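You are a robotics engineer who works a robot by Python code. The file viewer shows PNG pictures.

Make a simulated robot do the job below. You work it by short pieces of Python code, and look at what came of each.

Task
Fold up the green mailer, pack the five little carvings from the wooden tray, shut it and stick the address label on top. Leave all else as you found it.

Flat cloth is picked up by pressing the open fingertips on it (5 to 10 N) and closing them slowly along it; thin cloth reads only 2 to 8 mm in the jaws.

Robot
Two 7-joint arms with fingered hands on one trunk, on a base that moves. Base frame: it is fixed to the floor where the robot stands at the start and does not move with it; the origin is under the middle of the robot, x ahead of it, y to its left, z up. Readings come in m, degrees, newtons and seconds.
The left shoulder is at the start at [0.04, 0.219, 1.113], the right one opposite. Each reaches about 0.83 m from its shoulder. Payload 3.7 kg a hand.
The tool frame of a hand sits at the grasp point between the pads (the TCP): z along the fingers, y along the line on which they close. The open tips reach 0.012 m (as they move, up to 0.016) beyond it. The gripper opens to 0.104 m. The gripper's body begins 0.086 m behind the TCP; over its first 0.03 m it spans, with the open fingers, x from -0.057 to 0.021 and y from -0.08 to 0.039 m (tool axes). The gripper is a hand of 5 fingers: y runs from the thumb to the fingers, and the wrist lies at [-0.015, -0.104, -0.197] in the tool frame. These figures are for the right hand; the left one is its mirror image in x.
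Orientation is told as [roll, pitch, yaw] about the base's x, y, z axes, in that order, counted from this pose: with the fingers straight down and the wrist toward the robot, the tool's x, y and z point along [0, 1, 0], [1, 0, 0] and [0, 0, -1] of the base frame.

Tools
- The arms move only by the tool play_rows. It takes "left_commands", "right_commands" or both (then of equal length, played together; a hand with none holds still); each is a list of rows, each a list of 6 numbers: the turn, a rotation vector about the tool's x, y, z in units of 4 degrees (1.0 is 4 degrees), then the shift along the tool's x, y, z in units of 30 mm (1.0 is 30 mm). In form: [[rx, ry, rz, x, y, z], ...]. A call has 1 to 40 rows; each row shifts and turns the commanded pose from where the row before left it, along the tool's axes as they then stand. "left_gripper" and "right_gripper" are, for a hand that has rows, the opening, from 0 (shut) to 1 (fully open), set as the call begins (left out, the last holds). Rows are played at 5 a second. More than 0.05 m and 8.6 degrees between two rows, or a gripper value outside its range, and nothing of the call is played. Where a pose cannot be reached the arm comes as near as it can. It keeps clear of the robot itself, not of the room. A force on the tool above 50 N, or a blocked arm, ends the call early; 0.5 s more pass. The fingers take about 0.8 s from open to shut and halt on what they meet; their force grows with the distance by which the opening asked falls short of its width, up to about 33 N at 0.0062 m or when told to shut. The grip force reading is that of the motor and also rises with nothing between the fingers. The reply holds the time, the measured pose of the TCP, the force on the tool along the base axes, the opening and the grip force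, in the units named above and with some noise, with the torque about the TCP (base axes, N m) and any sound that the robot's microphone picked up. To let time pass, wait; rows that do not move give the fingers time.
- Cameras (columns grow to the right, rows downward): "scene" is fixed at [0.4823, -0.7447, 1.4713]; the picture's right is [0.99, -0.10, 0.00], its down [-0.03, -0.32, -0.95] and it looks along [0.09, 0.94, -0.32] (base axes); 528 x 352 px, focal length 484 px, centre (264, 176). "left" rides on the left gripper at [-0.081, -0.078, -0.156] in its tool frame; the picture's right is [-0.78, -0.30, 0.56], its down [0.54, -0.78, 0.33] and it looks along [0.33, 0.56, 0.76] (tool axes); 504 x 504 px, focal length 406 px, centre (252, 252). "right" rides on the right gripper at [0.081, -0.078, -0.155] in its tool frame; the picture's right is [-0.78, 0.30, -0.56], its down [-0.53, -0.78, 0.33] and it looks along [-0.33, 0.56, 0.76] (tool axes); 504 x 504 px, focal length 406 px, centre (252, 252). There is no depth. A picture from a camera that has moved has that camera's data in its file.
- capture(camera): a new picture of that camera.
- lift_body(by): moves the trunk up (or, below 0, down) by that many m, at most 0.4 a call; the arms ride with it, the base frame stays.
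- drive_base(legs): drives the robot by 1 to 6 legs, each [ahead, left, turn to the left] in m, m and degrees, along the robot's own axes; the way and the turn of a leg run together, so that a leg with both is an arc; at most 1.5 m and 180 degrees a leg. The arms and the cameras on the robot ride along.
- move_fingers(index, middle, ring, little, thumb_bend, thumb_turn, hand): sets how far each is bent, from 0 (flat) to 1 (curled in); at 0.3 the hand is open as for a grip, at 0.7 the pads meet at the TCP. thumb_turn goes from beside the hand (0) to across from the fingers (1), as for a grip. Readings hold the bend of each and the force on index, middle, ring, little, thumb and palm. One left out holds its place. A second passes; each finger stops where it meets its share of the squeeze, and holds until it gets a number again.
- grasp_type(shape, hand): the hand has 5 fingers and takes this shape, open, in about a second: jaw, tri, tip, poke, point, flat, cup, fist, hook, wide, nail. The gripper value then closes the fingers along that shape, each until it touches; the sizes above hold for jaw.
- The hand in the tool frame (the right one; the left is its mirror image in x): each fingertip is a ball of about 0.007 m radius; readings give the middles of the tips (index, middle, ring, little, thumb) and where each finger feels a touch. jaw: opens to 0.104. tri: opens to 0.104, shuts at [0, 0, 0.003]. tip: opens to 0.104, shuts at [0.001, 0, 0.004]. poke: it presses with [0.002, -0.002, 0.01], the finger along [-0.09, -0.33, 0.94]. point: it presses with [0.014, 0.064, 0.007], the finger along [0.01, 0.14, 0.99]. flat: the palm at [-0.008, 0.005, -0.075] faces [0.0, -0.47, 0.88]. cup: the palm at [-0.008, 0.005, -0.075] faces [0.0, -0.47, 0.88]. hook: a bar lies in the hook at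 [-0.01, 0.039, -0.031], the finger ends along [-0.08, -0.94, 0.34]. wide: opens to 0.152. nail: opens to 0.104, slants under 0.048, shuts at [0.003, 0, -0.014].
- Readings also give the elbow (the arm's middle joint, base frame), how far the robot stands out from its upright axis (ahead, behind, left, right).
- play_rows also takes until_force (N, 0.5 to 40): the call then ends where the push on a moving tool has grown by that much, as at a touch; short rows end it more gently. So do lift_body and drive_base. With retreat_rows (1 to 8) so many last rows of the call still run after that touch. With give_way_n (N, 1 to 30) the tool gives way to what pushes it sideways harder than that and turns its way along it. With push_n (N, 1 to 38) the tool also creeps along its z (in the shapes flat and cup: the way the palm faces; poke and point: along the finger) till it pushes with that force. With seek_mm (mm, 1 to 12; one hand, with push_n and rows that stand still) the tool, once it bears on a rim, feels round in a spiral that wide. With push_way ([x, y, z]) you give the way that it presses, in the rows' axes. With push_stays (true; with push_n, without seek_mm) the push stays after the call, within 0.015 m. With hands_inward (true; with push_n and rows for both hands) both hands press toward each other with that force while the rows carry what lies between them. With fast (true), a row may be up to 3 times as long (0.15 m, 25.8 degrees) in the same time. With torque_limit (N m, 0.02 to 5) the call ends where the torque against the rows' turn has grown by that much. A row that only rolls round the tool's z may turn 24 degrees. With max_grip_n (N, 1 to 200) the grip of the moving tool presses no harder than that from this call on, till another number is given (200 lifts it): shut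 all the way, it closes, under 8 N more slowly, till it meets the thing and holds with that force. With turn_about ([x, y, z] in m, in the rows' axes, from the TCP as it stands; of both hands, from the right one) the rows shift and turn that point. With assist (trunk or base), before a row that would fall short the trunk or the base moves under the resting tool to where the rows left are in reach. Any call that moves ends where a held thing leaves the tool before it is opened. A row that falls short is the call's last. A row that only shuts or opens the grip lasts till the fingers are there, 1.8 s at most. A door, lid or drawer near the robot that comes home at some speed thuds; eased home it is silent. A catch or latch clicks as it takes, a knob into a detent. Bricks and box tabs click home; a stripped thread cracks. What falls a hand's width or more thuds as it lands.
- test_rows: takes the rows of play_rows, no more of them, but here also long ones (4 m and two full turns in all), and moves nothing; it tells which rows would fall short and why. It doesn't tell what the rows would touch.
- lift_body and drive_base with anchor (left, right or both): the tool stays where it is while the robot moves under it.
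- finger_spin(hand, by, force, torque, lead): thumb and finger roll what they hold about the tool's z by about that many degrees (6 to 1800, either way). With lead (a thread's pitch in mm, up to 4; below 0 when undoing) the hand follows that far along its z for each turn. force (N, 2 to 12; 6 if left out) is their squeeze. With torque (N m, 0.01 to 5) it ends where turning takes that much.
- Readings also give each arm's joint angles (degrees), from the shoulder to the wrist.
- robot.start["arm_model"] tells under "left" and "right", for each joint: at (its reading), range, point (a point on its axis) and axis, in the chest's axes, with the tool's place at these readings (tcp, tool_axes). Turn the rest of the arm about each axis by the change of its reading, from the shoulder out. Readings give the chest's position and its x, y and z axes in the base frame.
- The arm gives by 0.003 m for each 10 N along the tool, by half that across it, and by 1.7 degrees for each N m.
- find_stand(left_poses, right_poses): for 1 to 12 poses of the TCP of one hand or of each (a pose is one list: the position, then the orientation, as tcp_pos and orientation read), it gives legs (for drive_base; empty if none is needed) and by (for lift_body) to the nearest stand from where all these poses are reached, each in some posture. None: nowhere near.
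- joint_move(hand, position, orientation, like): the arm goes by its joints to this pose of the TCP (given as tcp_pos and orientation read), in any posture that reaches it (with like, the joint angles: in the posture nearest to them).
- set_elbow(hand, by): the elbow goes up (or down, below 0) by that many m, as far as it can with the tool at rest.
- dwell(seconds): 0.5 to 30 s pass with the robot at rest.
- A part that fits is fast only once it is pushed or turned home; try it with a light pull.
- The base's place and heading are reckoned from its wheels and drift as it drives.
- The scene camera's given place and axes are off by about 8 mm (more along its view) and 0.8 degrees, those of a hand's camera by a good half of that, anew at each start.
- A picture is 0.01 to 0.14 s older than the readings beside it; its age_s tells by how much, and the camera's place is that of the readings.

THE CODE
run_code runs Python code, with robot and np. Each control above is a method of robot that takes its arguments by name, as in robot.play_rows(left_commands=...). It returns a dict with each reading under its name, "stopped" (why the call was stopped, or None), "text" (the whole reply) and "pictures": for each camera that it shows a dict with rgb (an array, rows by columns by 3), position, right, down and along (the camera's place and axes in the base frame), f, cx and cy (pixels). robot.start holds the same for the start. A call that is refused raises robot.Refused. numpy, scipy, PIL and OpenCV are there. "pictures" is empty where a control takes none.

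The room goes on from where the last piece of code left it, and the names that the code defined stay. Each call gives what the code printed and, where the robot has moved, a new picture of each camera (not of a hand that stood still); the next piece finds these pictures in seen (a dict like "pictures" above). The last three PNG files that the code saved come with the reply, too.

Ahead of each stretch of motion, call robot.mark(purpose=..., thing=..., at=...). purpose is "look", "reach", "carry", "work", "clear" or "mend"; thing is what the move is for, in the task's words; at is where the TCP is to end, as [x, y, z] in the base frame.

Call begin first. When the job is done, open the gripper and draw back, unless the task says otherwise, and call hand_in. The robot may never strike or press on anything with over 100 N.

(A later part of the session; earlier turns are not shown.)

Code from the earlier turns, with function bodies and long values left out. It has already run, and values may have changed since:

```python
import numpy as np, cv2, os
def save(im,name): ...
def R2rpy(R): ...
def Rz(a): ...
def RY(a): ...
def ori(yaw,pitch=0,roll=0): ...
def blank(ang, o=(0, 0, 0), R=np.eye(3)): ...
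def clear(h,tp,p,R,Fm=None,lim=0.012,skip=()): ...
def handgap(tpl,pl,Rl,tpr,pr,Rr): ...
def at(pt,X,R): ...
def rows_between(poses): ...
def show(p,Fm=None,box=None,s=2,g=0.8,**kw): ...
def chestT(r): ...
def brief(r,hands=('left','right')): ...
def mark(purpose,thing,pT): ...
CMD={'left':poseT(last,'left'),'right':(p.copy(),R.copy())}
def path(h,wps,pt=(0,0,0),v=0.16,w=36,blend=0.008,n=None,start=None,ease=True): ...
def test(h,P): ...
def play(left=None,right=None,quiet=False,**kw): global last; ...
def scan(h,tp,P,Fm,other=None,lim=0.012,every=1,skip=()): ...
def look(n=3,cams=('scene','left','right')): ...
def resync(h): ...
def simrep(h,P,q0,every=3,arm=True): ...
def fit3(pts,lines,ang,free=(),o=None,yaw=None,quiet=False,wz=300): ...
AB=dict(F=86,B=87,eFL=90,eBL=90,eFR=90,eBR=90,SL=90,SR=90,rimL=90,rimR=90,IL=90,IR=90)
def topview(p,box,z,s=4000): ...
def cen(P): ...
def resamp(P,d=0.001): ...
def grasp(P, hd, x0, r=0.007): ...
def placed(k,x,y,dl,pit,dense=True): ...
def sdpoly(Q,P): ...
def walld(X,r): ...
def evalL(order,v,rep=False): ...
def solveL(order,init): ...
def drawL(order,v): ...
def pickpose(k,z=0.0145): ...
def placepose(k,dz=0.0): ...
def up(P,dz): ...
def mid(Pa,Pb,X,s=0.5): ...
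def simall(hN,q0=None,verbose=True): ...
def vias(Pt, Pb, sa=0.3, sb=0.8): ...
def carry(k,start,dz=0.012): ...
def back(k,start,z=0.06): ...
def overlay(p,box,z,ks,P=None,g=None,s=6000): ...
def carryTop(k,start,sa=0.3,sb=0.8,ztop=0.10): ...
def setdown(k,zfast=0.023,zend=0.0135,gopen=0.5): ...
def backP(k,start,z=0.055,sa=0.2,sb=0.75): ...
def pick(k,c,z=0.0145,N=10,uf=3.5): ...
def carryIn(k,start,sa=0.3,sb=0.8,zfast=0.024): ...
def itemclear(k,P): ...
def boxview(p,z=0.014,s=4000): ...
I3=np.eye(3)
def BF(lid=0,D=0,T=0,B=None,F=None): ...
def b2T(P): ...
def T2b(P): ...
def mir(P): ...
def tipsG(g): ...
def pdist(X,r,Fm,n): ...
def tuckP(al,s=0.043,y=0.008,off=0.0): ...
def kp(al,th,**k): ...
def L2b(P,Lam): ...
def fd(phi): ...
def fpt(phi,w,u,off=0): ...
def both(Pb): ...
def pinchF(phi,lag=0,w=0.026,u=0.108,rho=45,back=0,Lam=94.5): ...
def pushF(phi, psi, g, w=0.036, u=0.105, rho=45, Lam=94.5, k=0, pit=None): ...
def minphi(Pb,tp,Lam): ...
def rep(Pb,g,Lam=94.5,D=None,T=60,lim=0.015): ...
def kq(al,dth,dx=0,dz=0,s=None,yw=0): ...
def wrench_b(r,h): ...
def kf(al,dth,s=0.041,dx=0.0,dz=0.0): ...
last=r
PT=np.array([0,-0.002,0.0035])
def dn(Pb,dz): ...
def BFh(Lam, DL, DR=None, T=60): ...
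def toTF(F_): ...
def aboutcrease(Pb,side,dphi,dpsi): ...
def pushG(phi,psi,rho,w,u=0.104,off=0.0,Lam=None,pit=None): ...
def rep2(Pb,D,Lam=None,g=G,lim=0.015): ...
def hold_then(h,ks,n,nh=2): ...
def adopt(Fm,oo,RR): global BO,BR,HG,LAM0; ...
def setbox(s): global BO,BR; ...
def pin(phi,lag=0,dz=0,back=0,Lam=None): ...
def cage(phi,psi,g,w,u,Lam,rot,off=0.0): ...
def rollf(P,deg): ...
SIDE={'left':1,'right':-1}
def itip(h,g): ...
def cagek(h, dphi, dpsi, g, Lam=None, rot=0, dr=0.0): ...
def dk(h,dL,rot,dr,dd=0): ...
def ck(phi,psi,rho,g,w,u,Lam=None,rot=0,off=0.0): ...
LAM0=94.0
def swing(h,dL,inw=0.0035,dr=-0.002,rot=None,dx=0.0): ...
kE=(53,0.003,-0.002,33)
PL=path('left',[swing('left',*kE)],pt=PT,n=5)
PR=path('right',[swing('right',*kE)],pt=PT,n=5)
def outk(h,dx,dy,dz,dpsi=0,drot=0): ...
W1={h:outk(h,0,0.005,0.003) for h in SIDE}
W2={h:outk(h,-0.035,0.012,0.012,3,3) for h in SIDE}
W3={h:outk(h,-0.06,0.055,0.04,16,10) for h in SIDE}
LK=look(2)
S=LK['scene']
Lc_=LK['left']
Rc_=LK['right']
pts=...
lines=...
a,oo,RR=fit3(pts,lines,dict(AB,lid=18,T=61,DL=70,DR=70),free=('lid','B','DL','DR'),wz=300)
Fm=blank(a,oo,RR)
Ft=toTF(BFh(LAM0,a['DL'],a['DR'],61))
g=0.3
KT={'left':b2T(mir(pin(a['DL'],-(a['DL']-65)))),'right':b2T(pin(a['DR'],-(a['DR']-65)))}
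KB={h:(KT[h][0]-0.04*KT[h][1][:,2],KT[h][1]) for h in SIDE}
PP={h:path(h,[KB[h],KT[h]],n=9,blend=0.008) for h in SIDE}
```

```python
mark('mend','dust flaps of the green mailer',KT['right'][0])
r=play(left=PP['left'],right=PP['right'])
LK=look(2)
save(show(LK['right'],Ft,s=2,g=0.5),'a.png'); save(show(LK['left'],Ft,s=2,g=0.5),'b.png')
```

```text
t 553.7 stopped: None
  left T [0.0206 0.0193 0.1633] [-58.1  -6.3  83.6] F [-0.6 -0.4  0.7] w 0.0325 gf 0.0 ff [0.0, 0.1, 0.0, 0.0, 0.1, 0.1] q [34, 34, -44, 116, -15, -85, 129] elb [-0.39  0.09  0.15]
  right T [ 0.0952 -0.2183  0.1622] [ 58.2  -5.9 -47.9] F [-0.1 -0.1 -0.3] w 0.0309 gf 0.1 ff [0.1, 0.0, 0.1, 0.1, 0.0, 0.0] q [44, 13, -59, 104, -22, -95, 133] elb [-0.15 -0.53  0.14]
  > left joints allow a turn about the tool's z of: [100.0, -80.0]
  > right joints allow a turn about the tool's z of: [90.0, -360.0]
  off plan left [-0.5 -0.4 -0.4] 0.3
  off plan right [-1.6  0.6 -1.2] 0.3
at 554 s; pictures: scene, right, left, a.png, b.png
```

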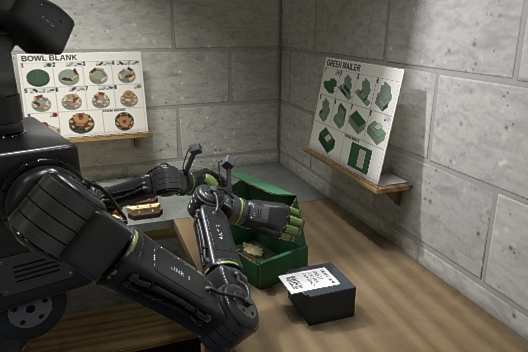

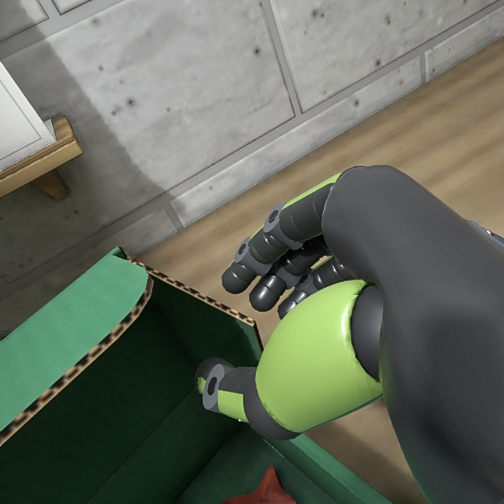

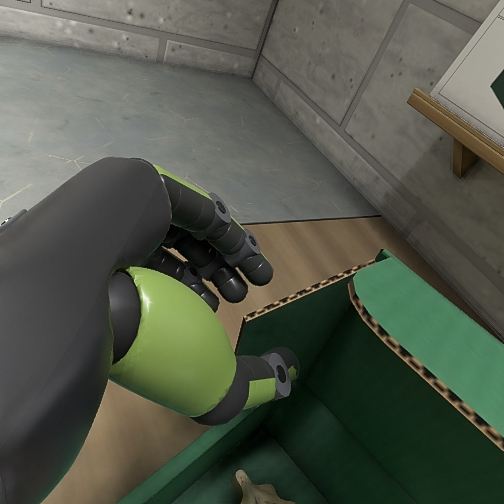

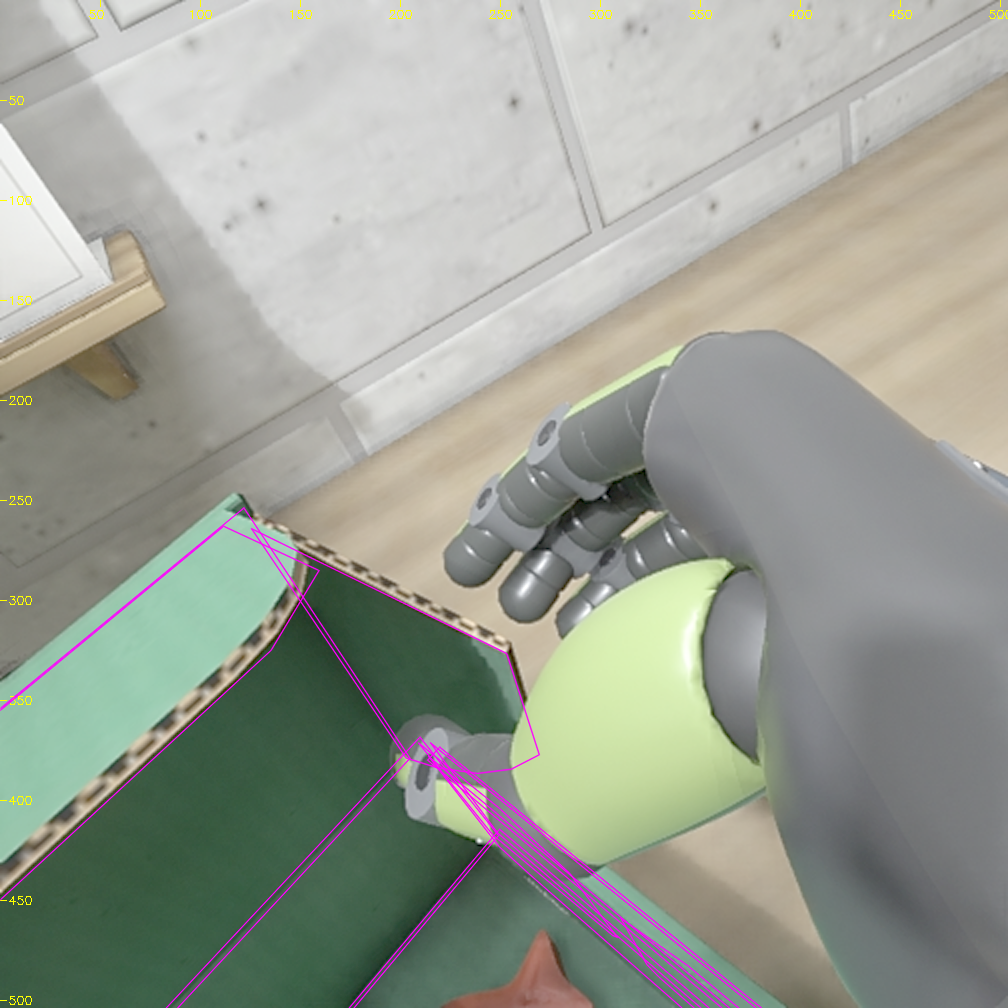

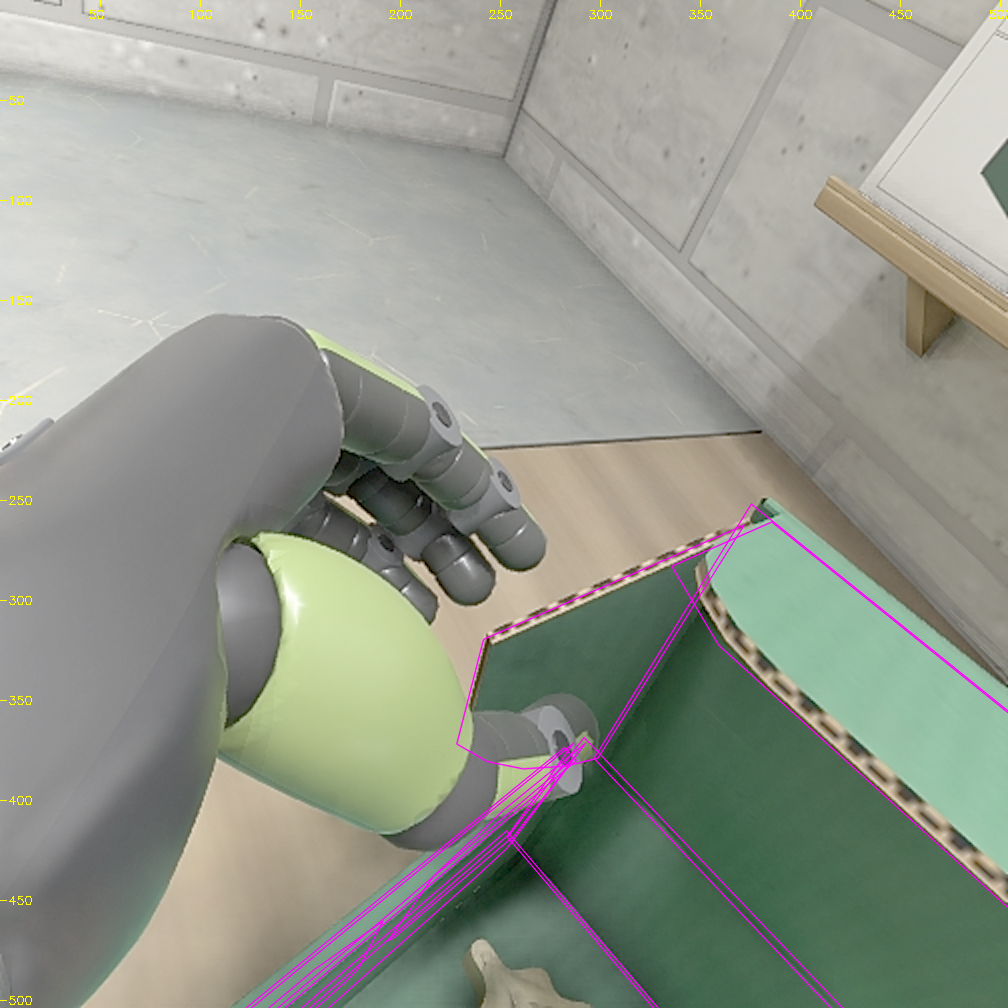

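```python
mark('work','dust flaps of the green mailer',CMD['right'][0])
r=play(left=[CMD['left']]*4,right=[CMD['right']]*4,left_gripper=0.0,right_gripper=0.0,max_grip_n=17)
kA=pin(85,-19,0); kB=pin(98,-31,0)
B0={'left':mir(kB),'right':kB}
ks=[(8,0.0005,-0.001,5),(18,0.0005,-0.002,10),(31,0.0,-0.002,15)]
rep2(T2b(swing('right',*ks[-1])),91,LAM0-29,g=0.04,lim=0.025)
PP={h:path(h,[both(kA)[0 if h=='left' else 1],both(kB)[0 if h=='left' else 1]]+[swing(h,*k) for k in ks],pt=PT,n=14,blend=0.002) for h in SIDE}
tx=robot.test_rows(left_commands=rows_between(PP['left']),right_commands=rows_between(PP['right']))['text'].split('\n')[0]; print(tx)
if 'every row' in tx and min(last[h+'_finger forces'][4] for h in SIDE)>8:
    mark('work','lid of the green mailer',PP['right'][-1][0])
    r=play(left=PP['left']+[PP['left'][-1]]*2,right=PP['right']+[PP['right'][-1]]*2)
for h in SIDE: print(h,wrench_b(last,h))
LK=look(2); Ft=toTF(BFh(LAM0-29,91))
save(show(LK['right'],Ft,s=2,g=0.45),'a.png'); save(show(LK['left'],Ft,s=2,g=0.45),'b.png'); save(show(LK['scene'],Ft,box=(160,110,360,310),s=5,g=0.6),'c.png')
```

```text
t 556.0 stopped: None
  left T [0.0204 0.0193 0.1636] [-58.   -6.4  83.5] F [0.3 0.  1.7] w 0.0 gf 17.1 ff [6.8, 7.4, 0.0, 0.0, 14.0, 0.0] q [34, 34, -44, 116, -15, -85, 129] elb [-0.39  0.09  0.15]
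  right T [ 0.0955 -0.2184  0.1619] [ 58.2  -5.9 -48. ] F [-0.2 -1.2  0.6] w 0.0001 gf 17.2 ff [11.5, 4.7, 0.0, 0.0, 15.7, 0.0] q [44, 13, -59, 104, -23, -95, 133] elb [-0.15 -0.53  0.14]
  > left_mean force: [-0.12, -0.15, 0.07]
  > left_touch: [[-0.0066, -0.0006, 0.0036], [0.0115, 0.0, 0.004], -, -, [0.0003, -0.0037, 0.0023]]
  > right_mean force: [0.2, -0.17, 0.18]
  > right_touch: [[0.0079, 0.001, 0.0056], [-0.0109, 0.0002, 0.0045], -, -, [0.0002, -0.0023, 0.0016]]
  > left joints allow a turn about the tool's z of: [100.0, -80.0]
  > right joints allow a turn about the tool's z of: [90.0, -360.0]
  off plan left [-0.7 -0.3 -0.1] 0.4
  off plan right [-1.4  0.5 -1.5] 0.3
91 {'index': np.float64(-5.1), 'middle': np.float64(-0.1), 'ring': np.float64(7.9), 'thumb': np.float64(0.8), 'palm': np.float64(56.4)} | T:thumb 16 eFR:little 12 SR:little 8 rimR:little 8 IR:little 14 | gap 34
every row is in reach
t 559.6 stopped: None
  left T [-0.0092 -0.0115  0.1159] [-72.8 -11.   88. ] F [-1.   4.4  1.8] w 0.0 gf 17.0 ff [16.3, 4.3, 0.0, 0.0, 15.7, 0.0] q [22, 32, -52, 112, -44, -79, 150] elb [-0.44  0.06  0.11]
  right T [ 0.0556 -0.2158  0.1115] [ 72.6 -10.6 -52.6] F [ 1.4 -5.5 -0.4] w 0.0001 gf 17.3 ff [21.0, 2.0, 0.0, 0.0, 17.5, 0.0] q [36, 13, -71, 99, -45, -93, 153] elb [-0.18 -0.54  0.11]
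  > left_mean force: [-2.31, 4.14, 2.05]
  > left_touch: [[-0.0071, 0.0035, 0.0055], [0.0096, -0.001, 0.0082], -, -, [0.001, -0.0041, 0.0002]]
  > right_mean force: [2.79, -3.69, 1.27]
  > right_touch: [[0.0115, 0.0028, 0.0071], [-0.0109, -0.0021, 0.0035], -, -, [0.0017, -0.0026, 0.0014]]
  > left joints allow a turn about the tool's z of: [210.0, -120.0]
  > right joints allow a turn about the tool's z of: [70.0, -210.0]
  off plan left [-0.9  1.5  2.6] 0.5
  off plan right [ 0.2 -4.3 -1.8] 0.8
left (array([0.42  , 4.4524, 1.8   ]), array([-0.1059, -0.0754,  0.19  ]), array([-0.0278,  0.1059,  0.1154]))
right (array([-0.3553, -5.6713, -0.4   ]), array([ 0.1557,  0.0796, -0.18  ]), array([-0.0285, -0.1084,  0.111 ]))
at 560 s; pictures: scene, right, left, a.png, b.png, c.png
```

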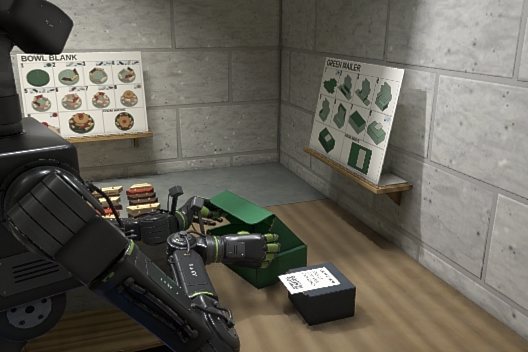

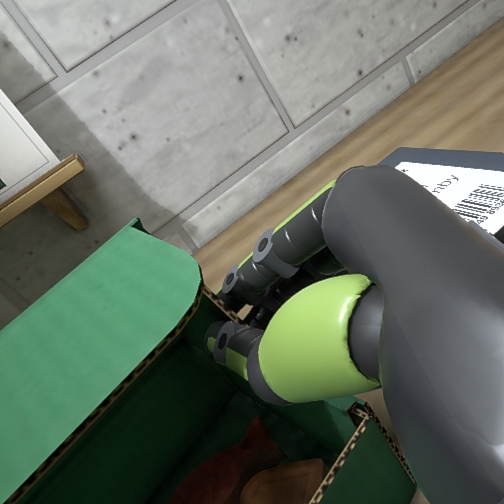

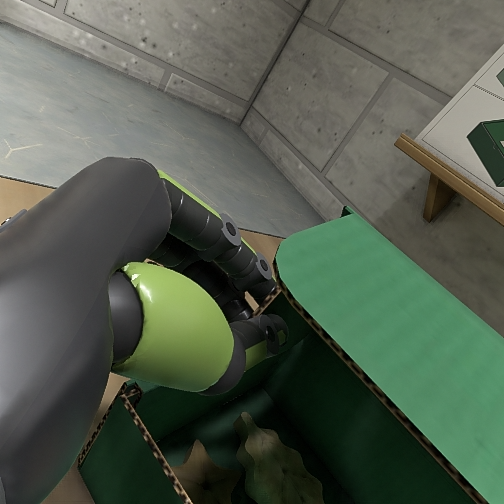

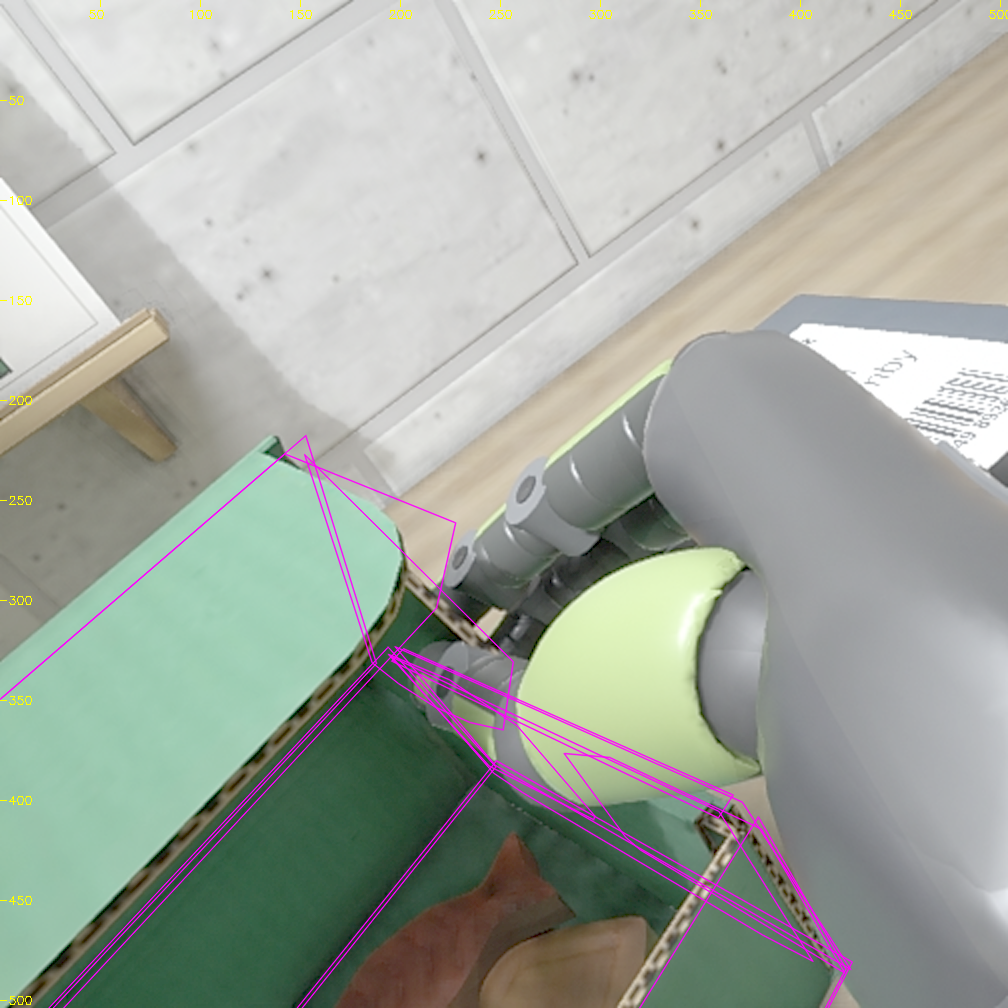

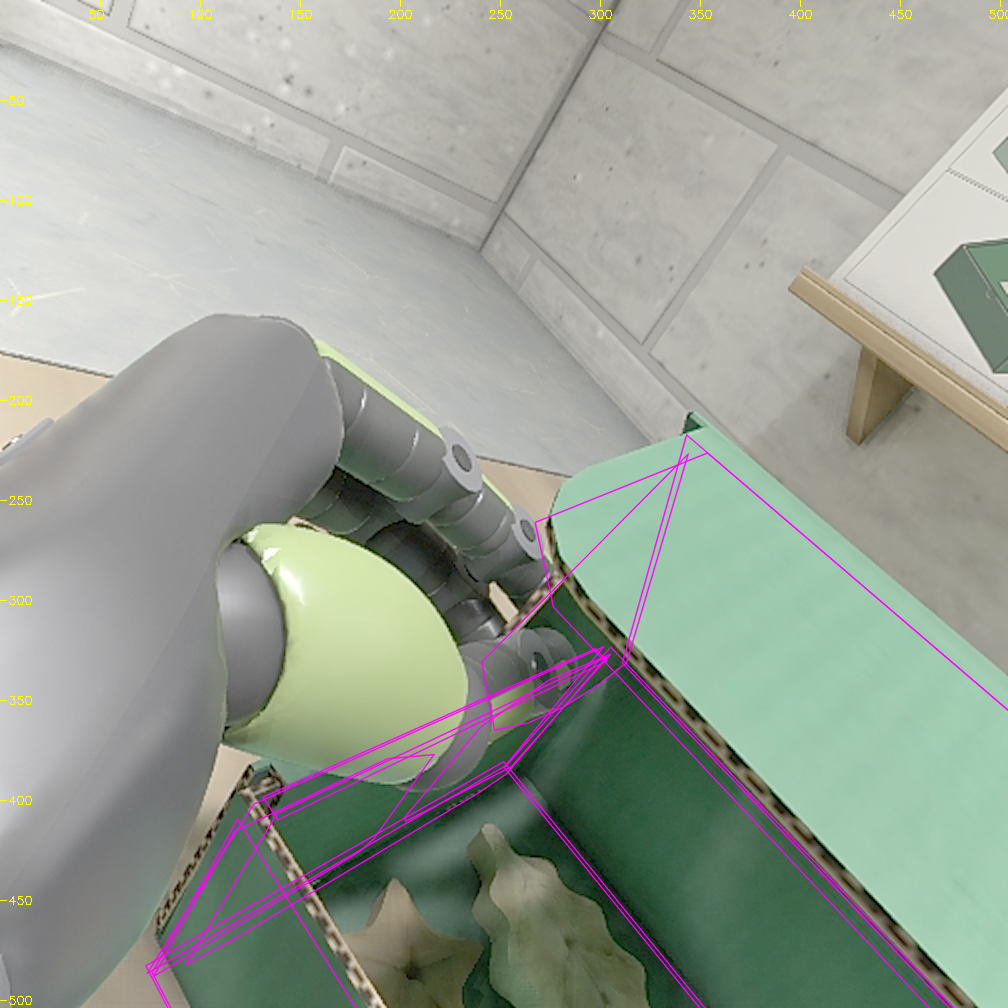

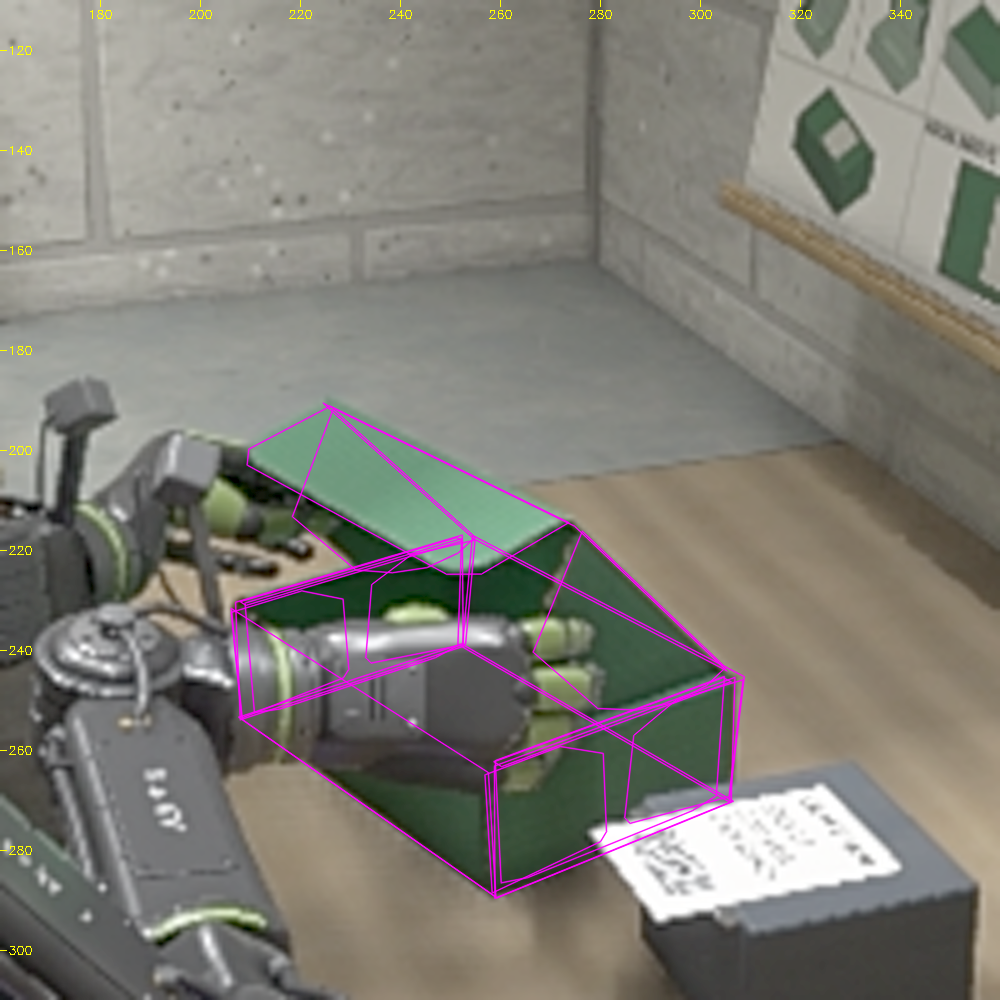

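```python
S=LK['scene']; Lc_=LK['left']; Rc_=LK['right']
pts=[(Rc_,'lid',(0.29,-0.1075),(136,220.5)),(Lc_,'lid',(0.29,0.1075),(346,208.5)),(Lc_,'F',(-0.076,0.1155),(79,466)),(Rc_,'F',(-0.076,-0.1155),(416,486)),(Lc_,'F',(-0.144,0.1155),(122,394)),(Rc_,'F',(-0.144,-0.1155),(373,413)),
     (S,'lid',(0.29,-0.1075),(274,213.5)),(S,'lid',(0.29,0.1075),(225.5,189.5)),(S,'F',(-0.076,-0.1155),(259,290)),(S,'B',(0.145,-0.1155),(307.5,246))]
lines=[(Rc_,'T',(0.353,-0.08),(0.353,0.08),[(20,499),(150,361)]),(Lc_,'T',(0.353,-0.08),(0.353,0.08),[(330,352),(470,495)]),
       (Rc_,'F',(-0.144,-0.1),(-0.144,0.1),[(313,498)]),(Lc_,'F',(-0.144,-0.1),(-0.144,0.1),[(186,498)]),(Rc_,'base',(0.075,-0.1,0.001),(0.075,0.1,0.001),[(150,500),(205,433)]),(Lc_,'base',(0.075,-0.1,0.001),(0.075,0.1,0.001),[(265,398),(345,497)])]
a,oo,RR=fit3(pts,lines,dict(AB,lid=45,T=61,B=88,DL=90,DR=90),free=('lid','B','T','F'),wz=300)
Fm=blank(a,oo,RR); adopt(Fm,oo,RR)
for n,xy in (('lid',(0.29,0)),('T',(0.353,0)),('F',(-0.144,0)),('F',(-0.076,0))): Rp,t=Fm[n]; print(n,T2b((t+Rp@np.array([*xy,0]),I3))[0])
save(show(Rc_,Fm,s=2,g=0.45),'a.png'); save(show(Lc_,Fm,s=2,g=0.45),'b.png')
```

```text
fit o [ 0.051  -0.1001  0.0014] yaw,pitch,roll [16.9  2.5 -0.4] {'lid': 42.4, 'B': 91.1, 'T': 65.7, 'F': 82.7} res [-0.3 -0.4 -1.1  0.1  2.1  4.6 -0.8  0.8 -1.7 -1.6 -1.9 -1.1  1.4 -0.4  0.9 -0.3 -1.  -3.5 -0.6 -0.4  1.4  2.5 -3.4 -0.5  1.8 -0.3  1.3  1.  -1.2 -1.1]
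HG [0.0776 0.0005 0.0666] Lam 49.0
lid [-0.0176  0.0012  0.176 ]
T [-0.0779  0.0011  0.1579]
F [-0.0816  0.0005  0.072 ]
F [-0.0759 -0.      0.0042]
at 560 s; pictures: a.png, b.png
```

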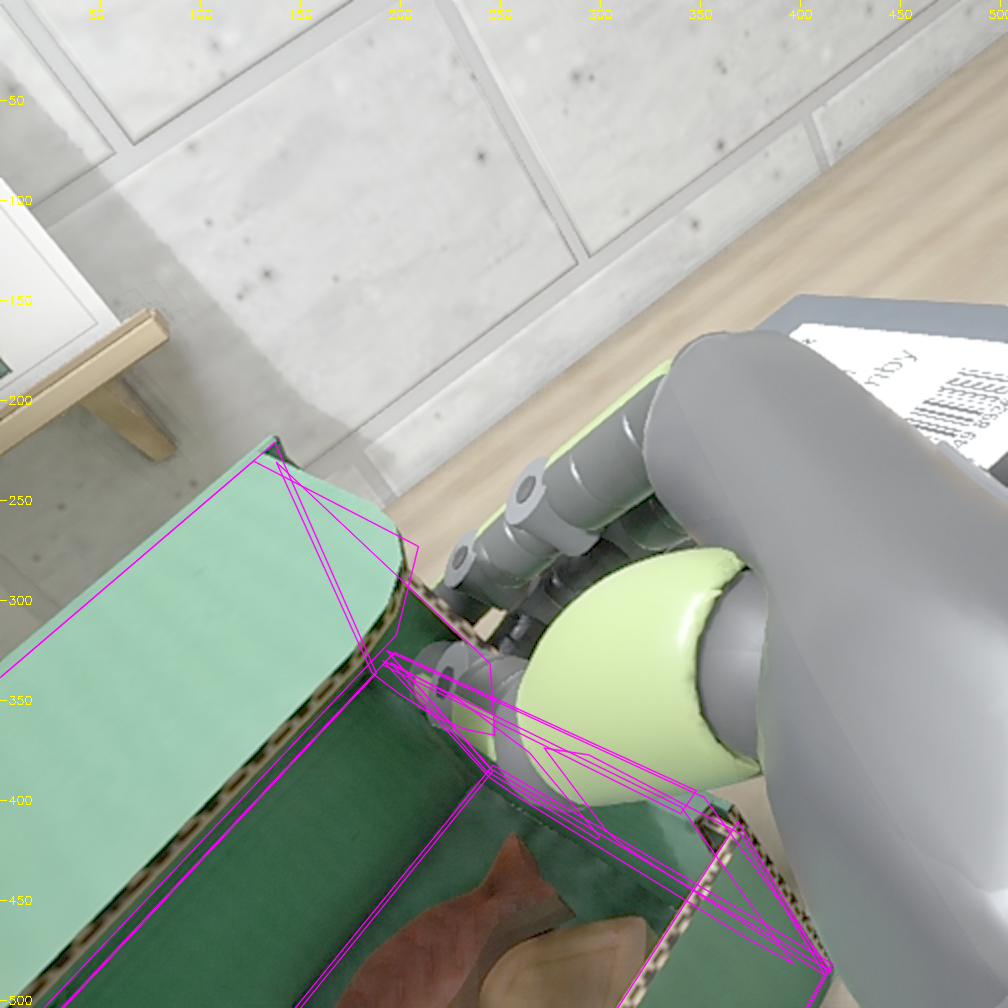

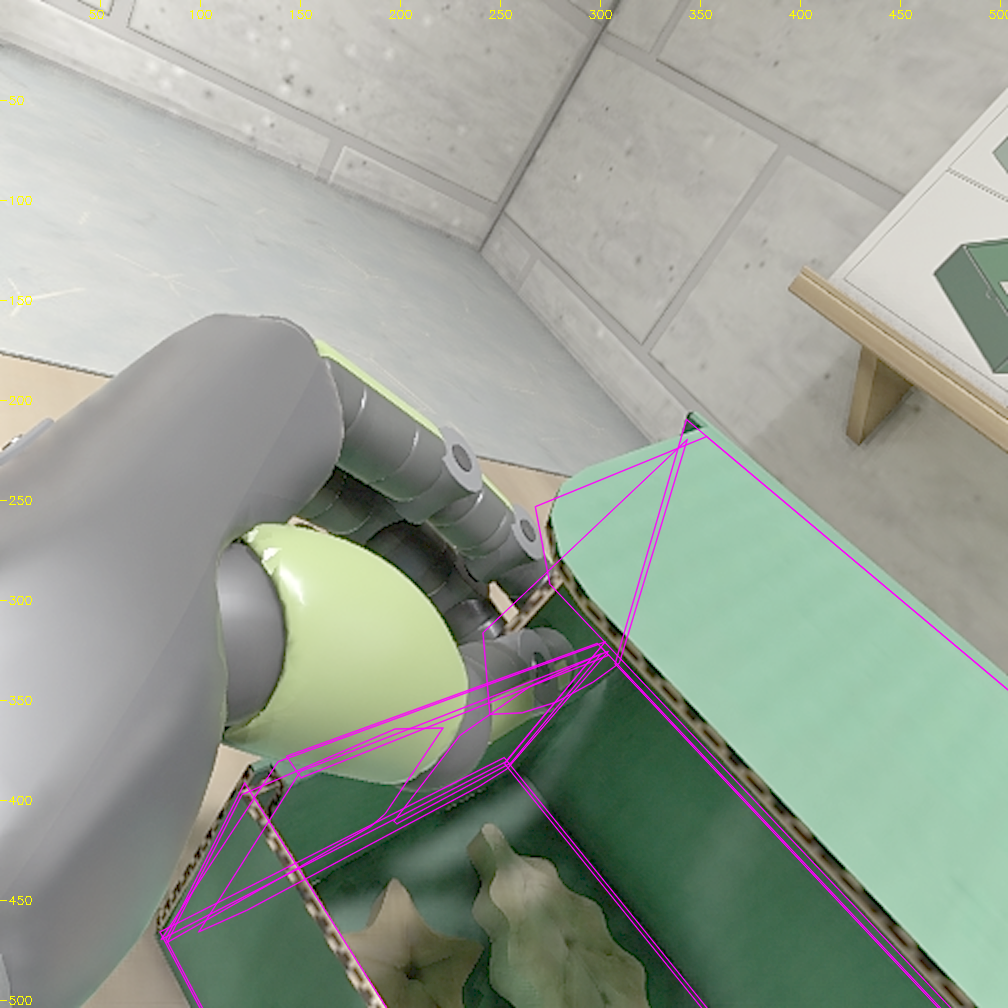

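```python
BR=Rz(17.3); BO=np.array([0.0505,-0.101,-0.0005]); HG=np.array([0.079,0,0.070]); LAM0=47.7; AB['B']=88; AB['F']=86
from scipy.optimize import brentq
def tp_(h,g): return tipsG(g)*([-1,1,1] if h=='left' else 1)
def tuckpose(Lam,T,s,g,fgap=0.0,tgap=0.0,y=0.0,h='left'):
    L=np.radians(Lam); dl=np.array([-np.cos(L),0,np.sin(L)]); nl=np.array([np.sin(L),0,np.cos(L)]); A=np.radians(Lam-T); dt=np.array([-np.cos(A),0,np.sin(A)]); nt=np.array([np.sin(A),0,np.cos(A)])
    X=HG+0.145*dl+s*dt+(0.008+tgap)*nt+[0,y,0]; tp=tp_(h,g)
    f=lambda th:(at(tp[4],X,ori(0,th))[0]+ori(0,th)@tp[1]-HG)@nl-0.0085-fgap
    th=brentq(f,-45,45); P=at(tp[4],X,ori(0,th)); r_=(P[0]+P[1]@tp[1]-HG)@dl
    tip=HG+0.145*dl+0.063*dt
    return P,th,r_,tip
GT=0.66
ST=[(47,63,0.040,0.006),(43,72,0.040,0.002),(38,82,0.040,0),(33,92,0.039,-0.001),(29,99,0.038,-0.002),(25,101,0.037,-0.002),(21,101,0.034,-0.002),(17,100,0.028,-0.002)]
KU=[]
for Lam,T_,s_,fg in ST:
    P,th,r_,tip=tuckpose(Lam,T_,s_,GT,fg); KU.append(b2T(P)); Ft=toTF(BFh(Lam,90,90,T_))
    print(Lam,T_,'pitch %.0f r %.3f'%(th,r_),'tip',np.round(tip,3),'tcp',np.round(P[0],3),clear('left',tp_('left',GT),*KU[-1],Ft,0.012),handgap(tp_('left',GT),*KU[-1],tipsG(0.04),*CMD['right']))
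Ft=toTF(BFh(LAM0,90,90,63))
W1=outk('left',0,0.005,0.003); W2=outk('left',-0.035,0.014,0.010,3,3); W3=outk('left',-0.055,0.06,0.05,18,10)
W4=b2T((np.array([-0.05,0.105,0.235]),ori(25,5,-30))); W5=(KU[0][0]+BR@np.array([-0.004,0.012,0.045]),BR@ori(4,10,-4)); W6=up(KU[0],0.004)
Pa=[CMD['left'],W1,W1]+path('left',[W2,W3],start=W1,n=6,ease=False)[1:]
Pb_=path('left',[W4,W5,W6],start=W3,v=0.14,w=36,blend=0.015)
print(len(Pa),len(Pb_)); scan('left',tp_('left',0.3),Pa,Ft,other=(tipsG(0.04),CMD['right']),lim=0.008); print(); scan('left',tp_('left',GT),Pb_,Ft,other=(tipsG(0.04),CMD['right']),lim=0.015)
cp,cR=chestT(last); Q=simrep('left',Pa+Pb_[1:]+KU,last['left_joint angles'],every=3)
print(test('left',Pa+Pb_[1:]))
```

```text
47 63 pitch 13 r 0.101 tip [-0.08   0.     0.159] tcp [-0.019  0.     0.166] lid:middle 6 T:thumb -0 (94, 'thumb', 'thumb')
43 72 pitch 9 r 0.095 tip [-0.082  0.     0.138] tcp [-0.024  0.     0.153] lid:middle 2 T:thumb -0 (88, 'thumb', 'thumb')
38 82 pitch 3 r 0.089 tip [-0.081  0.     0.116] tcp [-0.027  0.     0.138] lid:middle 0 T:thumb -0 (79, 'wrist', 'cam')
33 92 pitch -2 r 0.082 tip [-0.075  0.     0.095] tcp [-0.027  0.     0.124] lid:index -0 T:thumb -0 (55, 'wrist', 'cam')
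29 99 pitch -4 r 0.077 tip [-0.069  0.     0.081] tcp [-0.026  0.     0.114] lid:index -2 T:thumb -0 (40, 'wrist', 'cam')
25 101 pitch -8 r 0.075 tip [-0.068  0.     0.07 ] tcp [-0.028  0.     0.106] lid:index -2 T:thumb -0 (25, 'wrist', 'cam')
21 101 pitch -9 r 0.074 tip [-0.067  0.     0.06 ] tcp [-0.029  0.     0.1  ] lid:index -2 T:thumb -0 (17, 'wrist', 'cam')
17 100 pitch -9 r 0.072 tip [-0.067  0.     0.05 ] tcp [-0.03   0.     0.095] lid:index -2 T:thumb -0 (15, 'wrist', 'cam')
9 16
   row 0 DL:index 4 

   row 14 lid:middle 13 T:thumb 10 
   row 15 lid:index 8 T:thumb 2 
   0 [22, 32, -52, 112, -44, -79, 150] m 22 err 4 ('table', 116, array([-0.44,  0.06,  0.11]))
   3 [20, 36, -52, 117, -42, -78, 149] m 23 err 0 ('table', 136, array([-0.46,  0.07,  0.12]))
   6 [18, 52, -47, 130, -26, -72, 147] m 14 err 0 ('parts', 145, array([-0.5 ,  0.13,  0.17]))
   9 [21, 66, -44, 134, -9, -61, 144] m 10 err 0 ('parts', 173, array([-0.52,  0.17,  0.24]))
   12 [42, 64, -46, 131, 26, -66, 117] m 13 err 0 ('parts', 191, array([-0.48,  0.18,  0.26]))
   15 [62, 53, -49, 118, 52, -81, 92] m 26 err 0 ('parts', 215, array([-0.4 ,  0.17,  0.28]))
   18 [73, 39, -57, 104, 56, -91, 75] m 24 err 0 ('parts', 248, array([-0.32,  0.13,  0.3 ]))
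   21 [79, 25, -65, 89, 57, -94, 59] m 21 err 0 ('parts', 290, array([-0.26,  0.08,  0.32]))
   24 [77, 23, -68, 85, 56, -92, 56] m 23 err 0 ('table', 282, array([-0.25,  0.06,  0.31]))
   27 [70, 29, -73, 101, 38, -85, 67] m 30 err 0 ('parts', 249, array([-0.28,  0.09,  0.27]))
   30 [66, 30, -76, 105, 26, -81, 73] m 34 err 0 ('table', 220, array([-0.3 ,  0.09,  0.25]))
   31 [66, 30, -77, 105, 26, -81, 73] m 34 err 0 ('table', 217, array([-0.3 ,  0.09,  0.25]))
every row is in reach
at 560 s; pictures: scene
```

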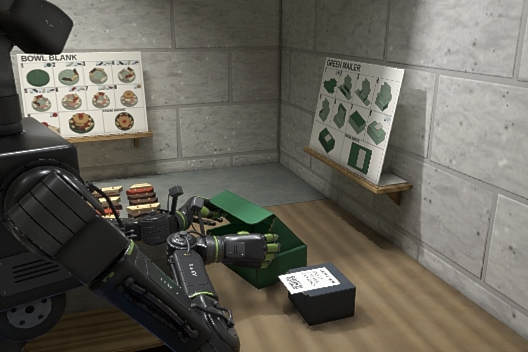

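```python
mark('clear','left dust flap of the green mailer',W3[0])
EL=outk('left',0,0.002,0); ER=outk('right',0,0.003,0)
r=play(left=[CMD['left'],EL,EL],right=[CMD['right'],ER,ER],max_grip_n=8)
W1=outk('left',0,0.003,0.003); W2=outk('left',-0.035,0.012,0.010,3,3); W3=outk('left',-0.055,0.058,0.05,18,10)
Pa=[CMD['left'],W1,W1]+path('left',[W2,W3],start=W1,n=6,ease=False)[1:]
r=play(left=Pa,left_gripper=0.3); brief(r,('right',)); print(wrench_b(last,'right'))
LK=look(2)
save(show(LK['right'],Ft,s=2,g=0.45),'a.png'); save(show(LK['left'],Ft,s=2,g=0.45),'b.png'); save(show(LK['scene'],Ft,box=(160,110,360,310),s=5,g=0.6),'c.png')
```

```text
t 560.8 stopped: None
  left T [-0.0089 -0.01    0.1137] [-72.6 -11.   87.8] F [-1.7  2.9  0.5] w 0.0 gf 8.1 ff [10.2, 2.6, 0.1, 0.0, 8.9, 0.0] q [22, 32, -52, 113, -44, -79, 150] elb [-0.44  0.06  0.11]
  right T [ 0.0562 -0.2168  0.1129] [ 72.7 -10.8 -52.4] F [ 0.  -3.1  2. ] w 0.0001 gf 8.6 ff [10.6, 1.5, 0.0, 0.1, 9.2, 0.0] q [36, 14, -71, 100, -45, -92, 153] elb [-0.18 -0.54  0.11]
  > left_touch: [[-0.0076, 0.0035, 0.0049], [0.0089, -0.0026, 0.0057], -, -, [0.0022, -0.0037, 0.0019]]
  > right_touch: [[0.0068, 0.003, 0.0057], [-0.0096, -0.0012, 0.0058], -, -, [-0.0018, -0.0031, 0.0015]]
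  > left joints allow a turn about the tool's z of: [210.0, -120.0]
  > right joints allow a turn about the tool's z of: [70.0, -210.0]
  off plan left [-0.   1.2  0.4] 0.3
  off plan right [-0.1 -2.4 -0.4] 0.5
t 562.9 stopped: None
  left T [-0.079   0.0269  0.1641] [-62.7  -7.5  67.8] F [-0.9  0.   0.4] w 0.032 gf 0.1 ff [0.1, 0.0, 0.0, 0.0, 0.1, 0.0] q [20, 64, -44, 134, -12, -63, 146] elb [-0.52  0.17  0.23]
  > right_touch: [[0.0075, 0.0035, 0.0055], [-0.0091, -0.0017, 0.0061], -, -, [-0.0016, -0.0031, 0.0019]]
  > left joints allow a turn about the tool's z of: [70.0, -90.0]
  off plan left [-0.4 -1.   0.8] 0.5
t 562.9 stopped: None
  right T [ 0.0541 -0.2149  0.1129] [ 72.7 -10.8 -52.1] F [ 0.1 -0.4  1.9] w 0.0001 gf 8.4 ff [8.5, 0.8, 0.1, 0.0, 8.3, 0.0] q [36, 14, -71, 99, -45, -92, 153] elb [-0.18 -0.54  0.11]
  > right_touch: [[0.0075, 0.0035, 0.0055], [-0.0091, -0.0017, 0.0061], -, -, [-0.0016, -0.0031, 0.0019]]
  > left joints allow a turn about the tool's z of: [70.0, -90.0]
(array([-0.0381, -0.4456,  1.9   ]), array([ 0.0393, -0.0123, -0.06  ]), array([-0.0305, -0.1098,  0.1124]))
at 563 s; pictures: scene, left, a.png, b.png, c.png
```

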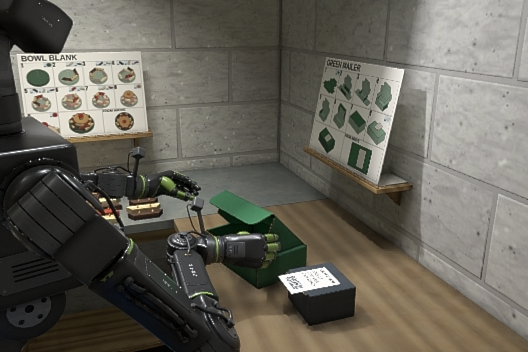

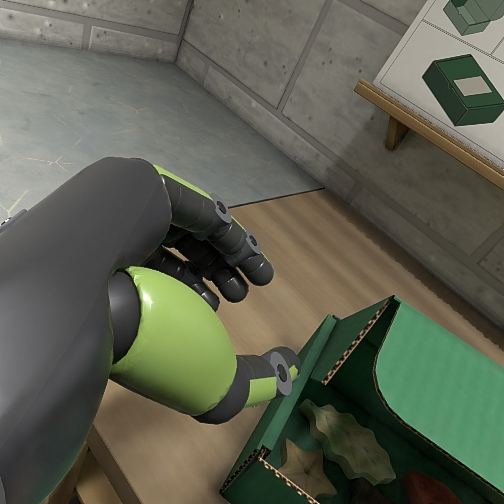

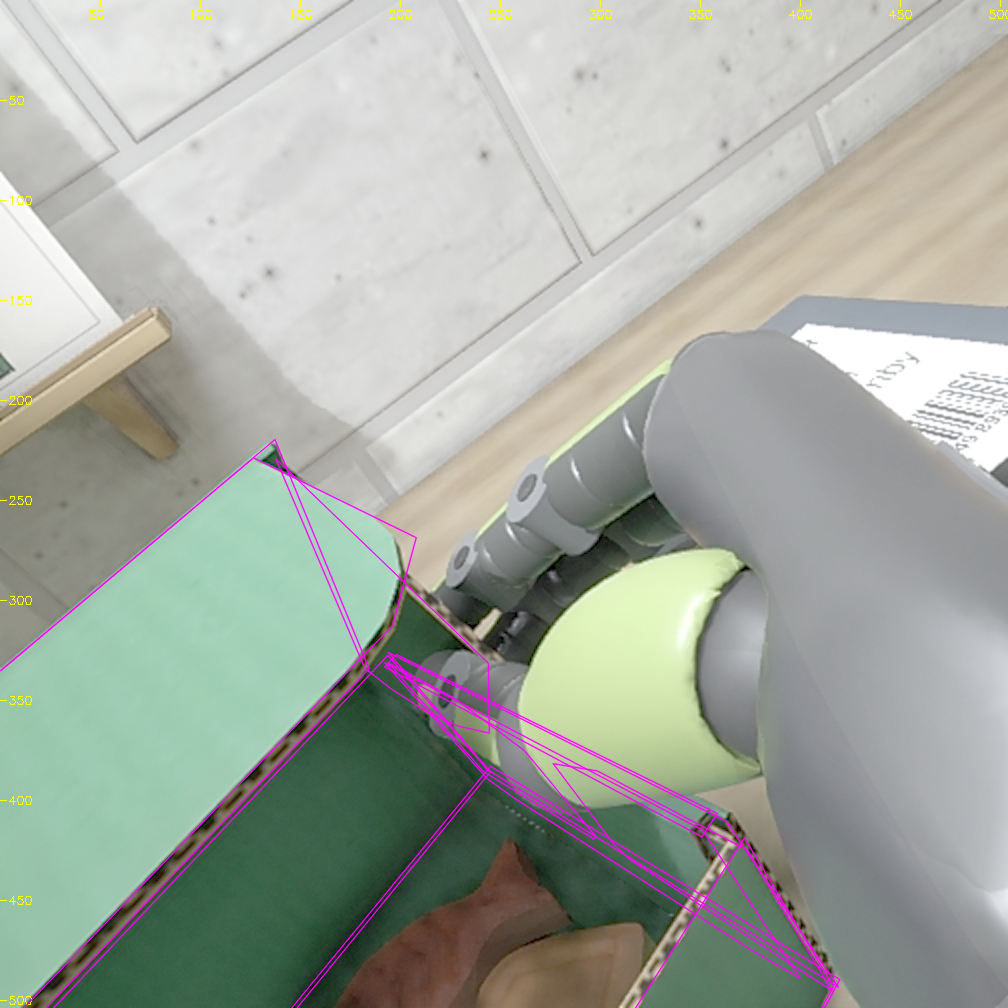

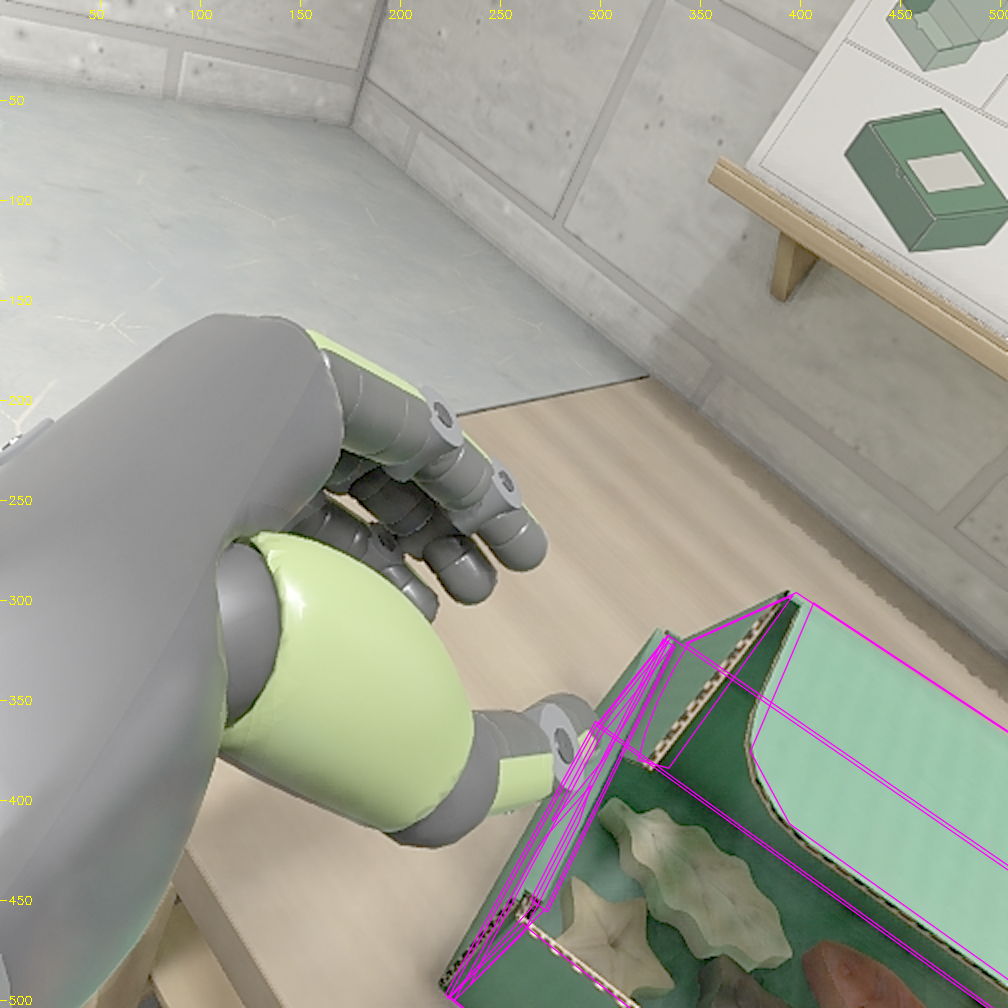

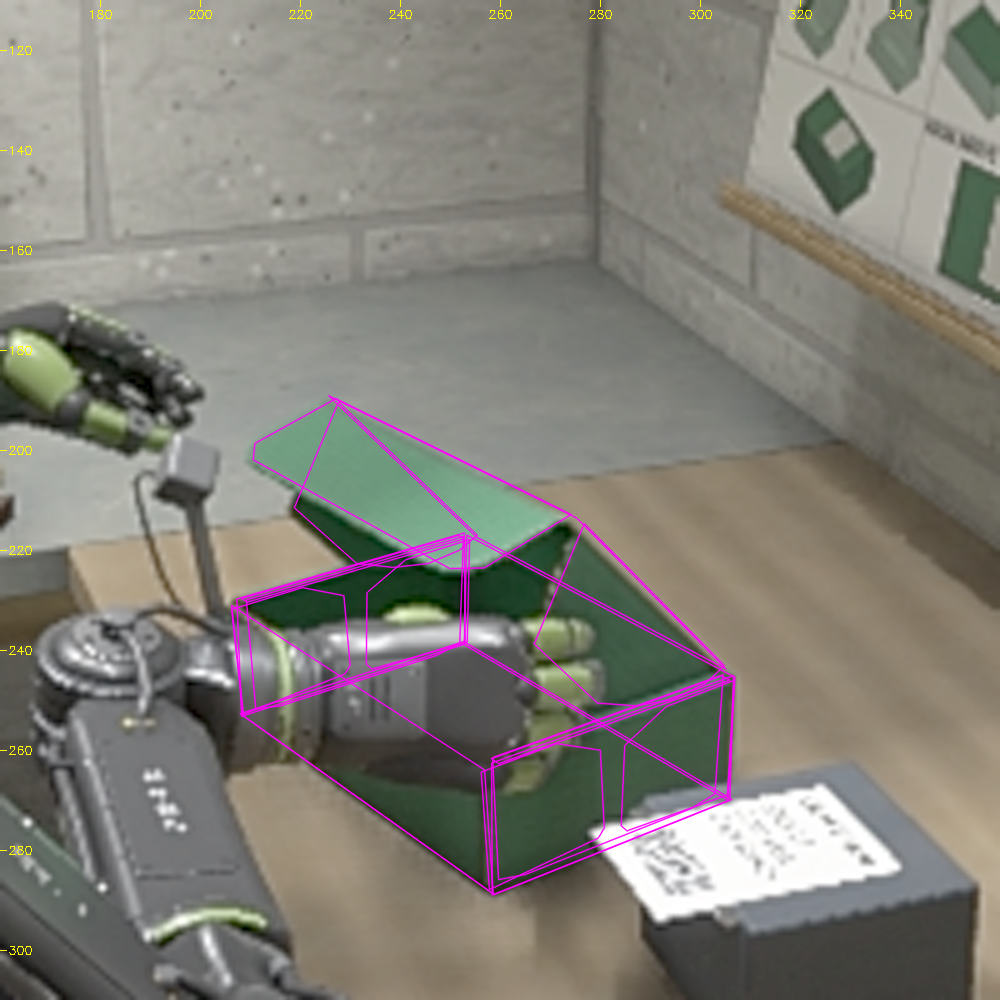

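```python
K00=b2T(tuckpose(47,66,0.040,GT,0.002)[0])
W5=(K00[0]+BR@np.array([-0.004,0.012,0.048]),BR@ori(4,10,-4))
Pb_=path('left',[W4,W5,up(K00,0.012)],v=0.14,w=36,blend=0.015); Pb_+=[up(K00,0.006),K00]
scan('left',tp_('left',GT),Pb_,Ft,other=(tipsG(0.04),CMD['right']),lim=0.012)
mark('reach','lid of the green mailer',K00[0])
r=play(left=Pb_,left_gripper=GT,max_grip_n=200); brief(r,('right',))
for h in SIDE: print(h,wrench_b(last,h))
print(last['left_fingertips'])
LK=look(2)
save(show(LK['right'],Ft,s=2,g=0.45),'a.png'); save(show(LK['left'],Ft,s=2,g=0.6),'b.png'); save(show(LK['scene'],Ft,box=(160,110,360,310),s=5,g=0.6),'c.png')
```

```text
row 15 lid:index 9 T:thumb 8 
   row 16 lid:index 5 T:thumb 2 
   row 17 lid:index 1 T:thumb -4 
t 566.7 stopped: None
  left T [ 0.0327 -0.1062  0.1613] [ 0.  15.  17.3] F [0.8 0.3 1.4] w 0.0686 gf 0.0 ff [0.0, 0.0, 0.0, 0.1, 1.1, 0.0] q [77, 21, -67, 83, 57, -94, 55] elb [-0.25  0.06  0.3 ]
  > left_touch: [-, -, -, -, [0.0004, -0.0395, 0.0098]]
  > right_touch: [[0.0067, 0.0028, 0.0057], [-0.0088, -0.0015, 0.007], -, -, [-0.0013, -0.0041, 0.0017]]
  > left joints allow a turn about the tool's z of: [100.0, -90.0]
  off plan left [ 0.   0.4 -1.9] 0.3
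t 566.7 stopped: None
  right T [ 0.0542 -0.2155  0.1126] [ 72.5 -10.7 -52.2] F [0.3 0.5 2.1] w 0.0001 gf 7.7 ff [7.6, 0.5, 0.1, 0.1, 8.7, 0.0] q [36, 14, -71, 100, -45, -92, 153] elb [-0.18 -0.54  0.11]
  > left_touch: [-, -, -, -, [0.0004, -0.0395, 0.0098]]
  > right_touch: [[0.0067, 0.0028, 0.0057], [-0.0088, -0.0015, 0.007], -, -, [-0.0013, -0.0041, 0.0017]]
  > left joints allow a turn about the tool's z of: [100.0, -90.0]
left (array([0.858 , 0.0612, 1.4   ]), array([ 0.009 ,  0.0531, -0.02  ]), array([-0.0185,  0.0003,  0.1608]))
right (array([0.4837, 0.4075, 2.1   ]), array([ 0.0256, -0.0157, -0.05  ]), array([-0.0305, -0.1104,  0.1121]))
[[-0.0054, 0.0413, 0.004], [0.0107, 0.0406, 0.0044], [0.0272, 0.0414, 0.0009], [0.042, 0.0439, -0.0132], [0.0003, -0.0435, 0.0031]]
at 567 s; pictures: scene, left, a.png, b.png, c.png
```

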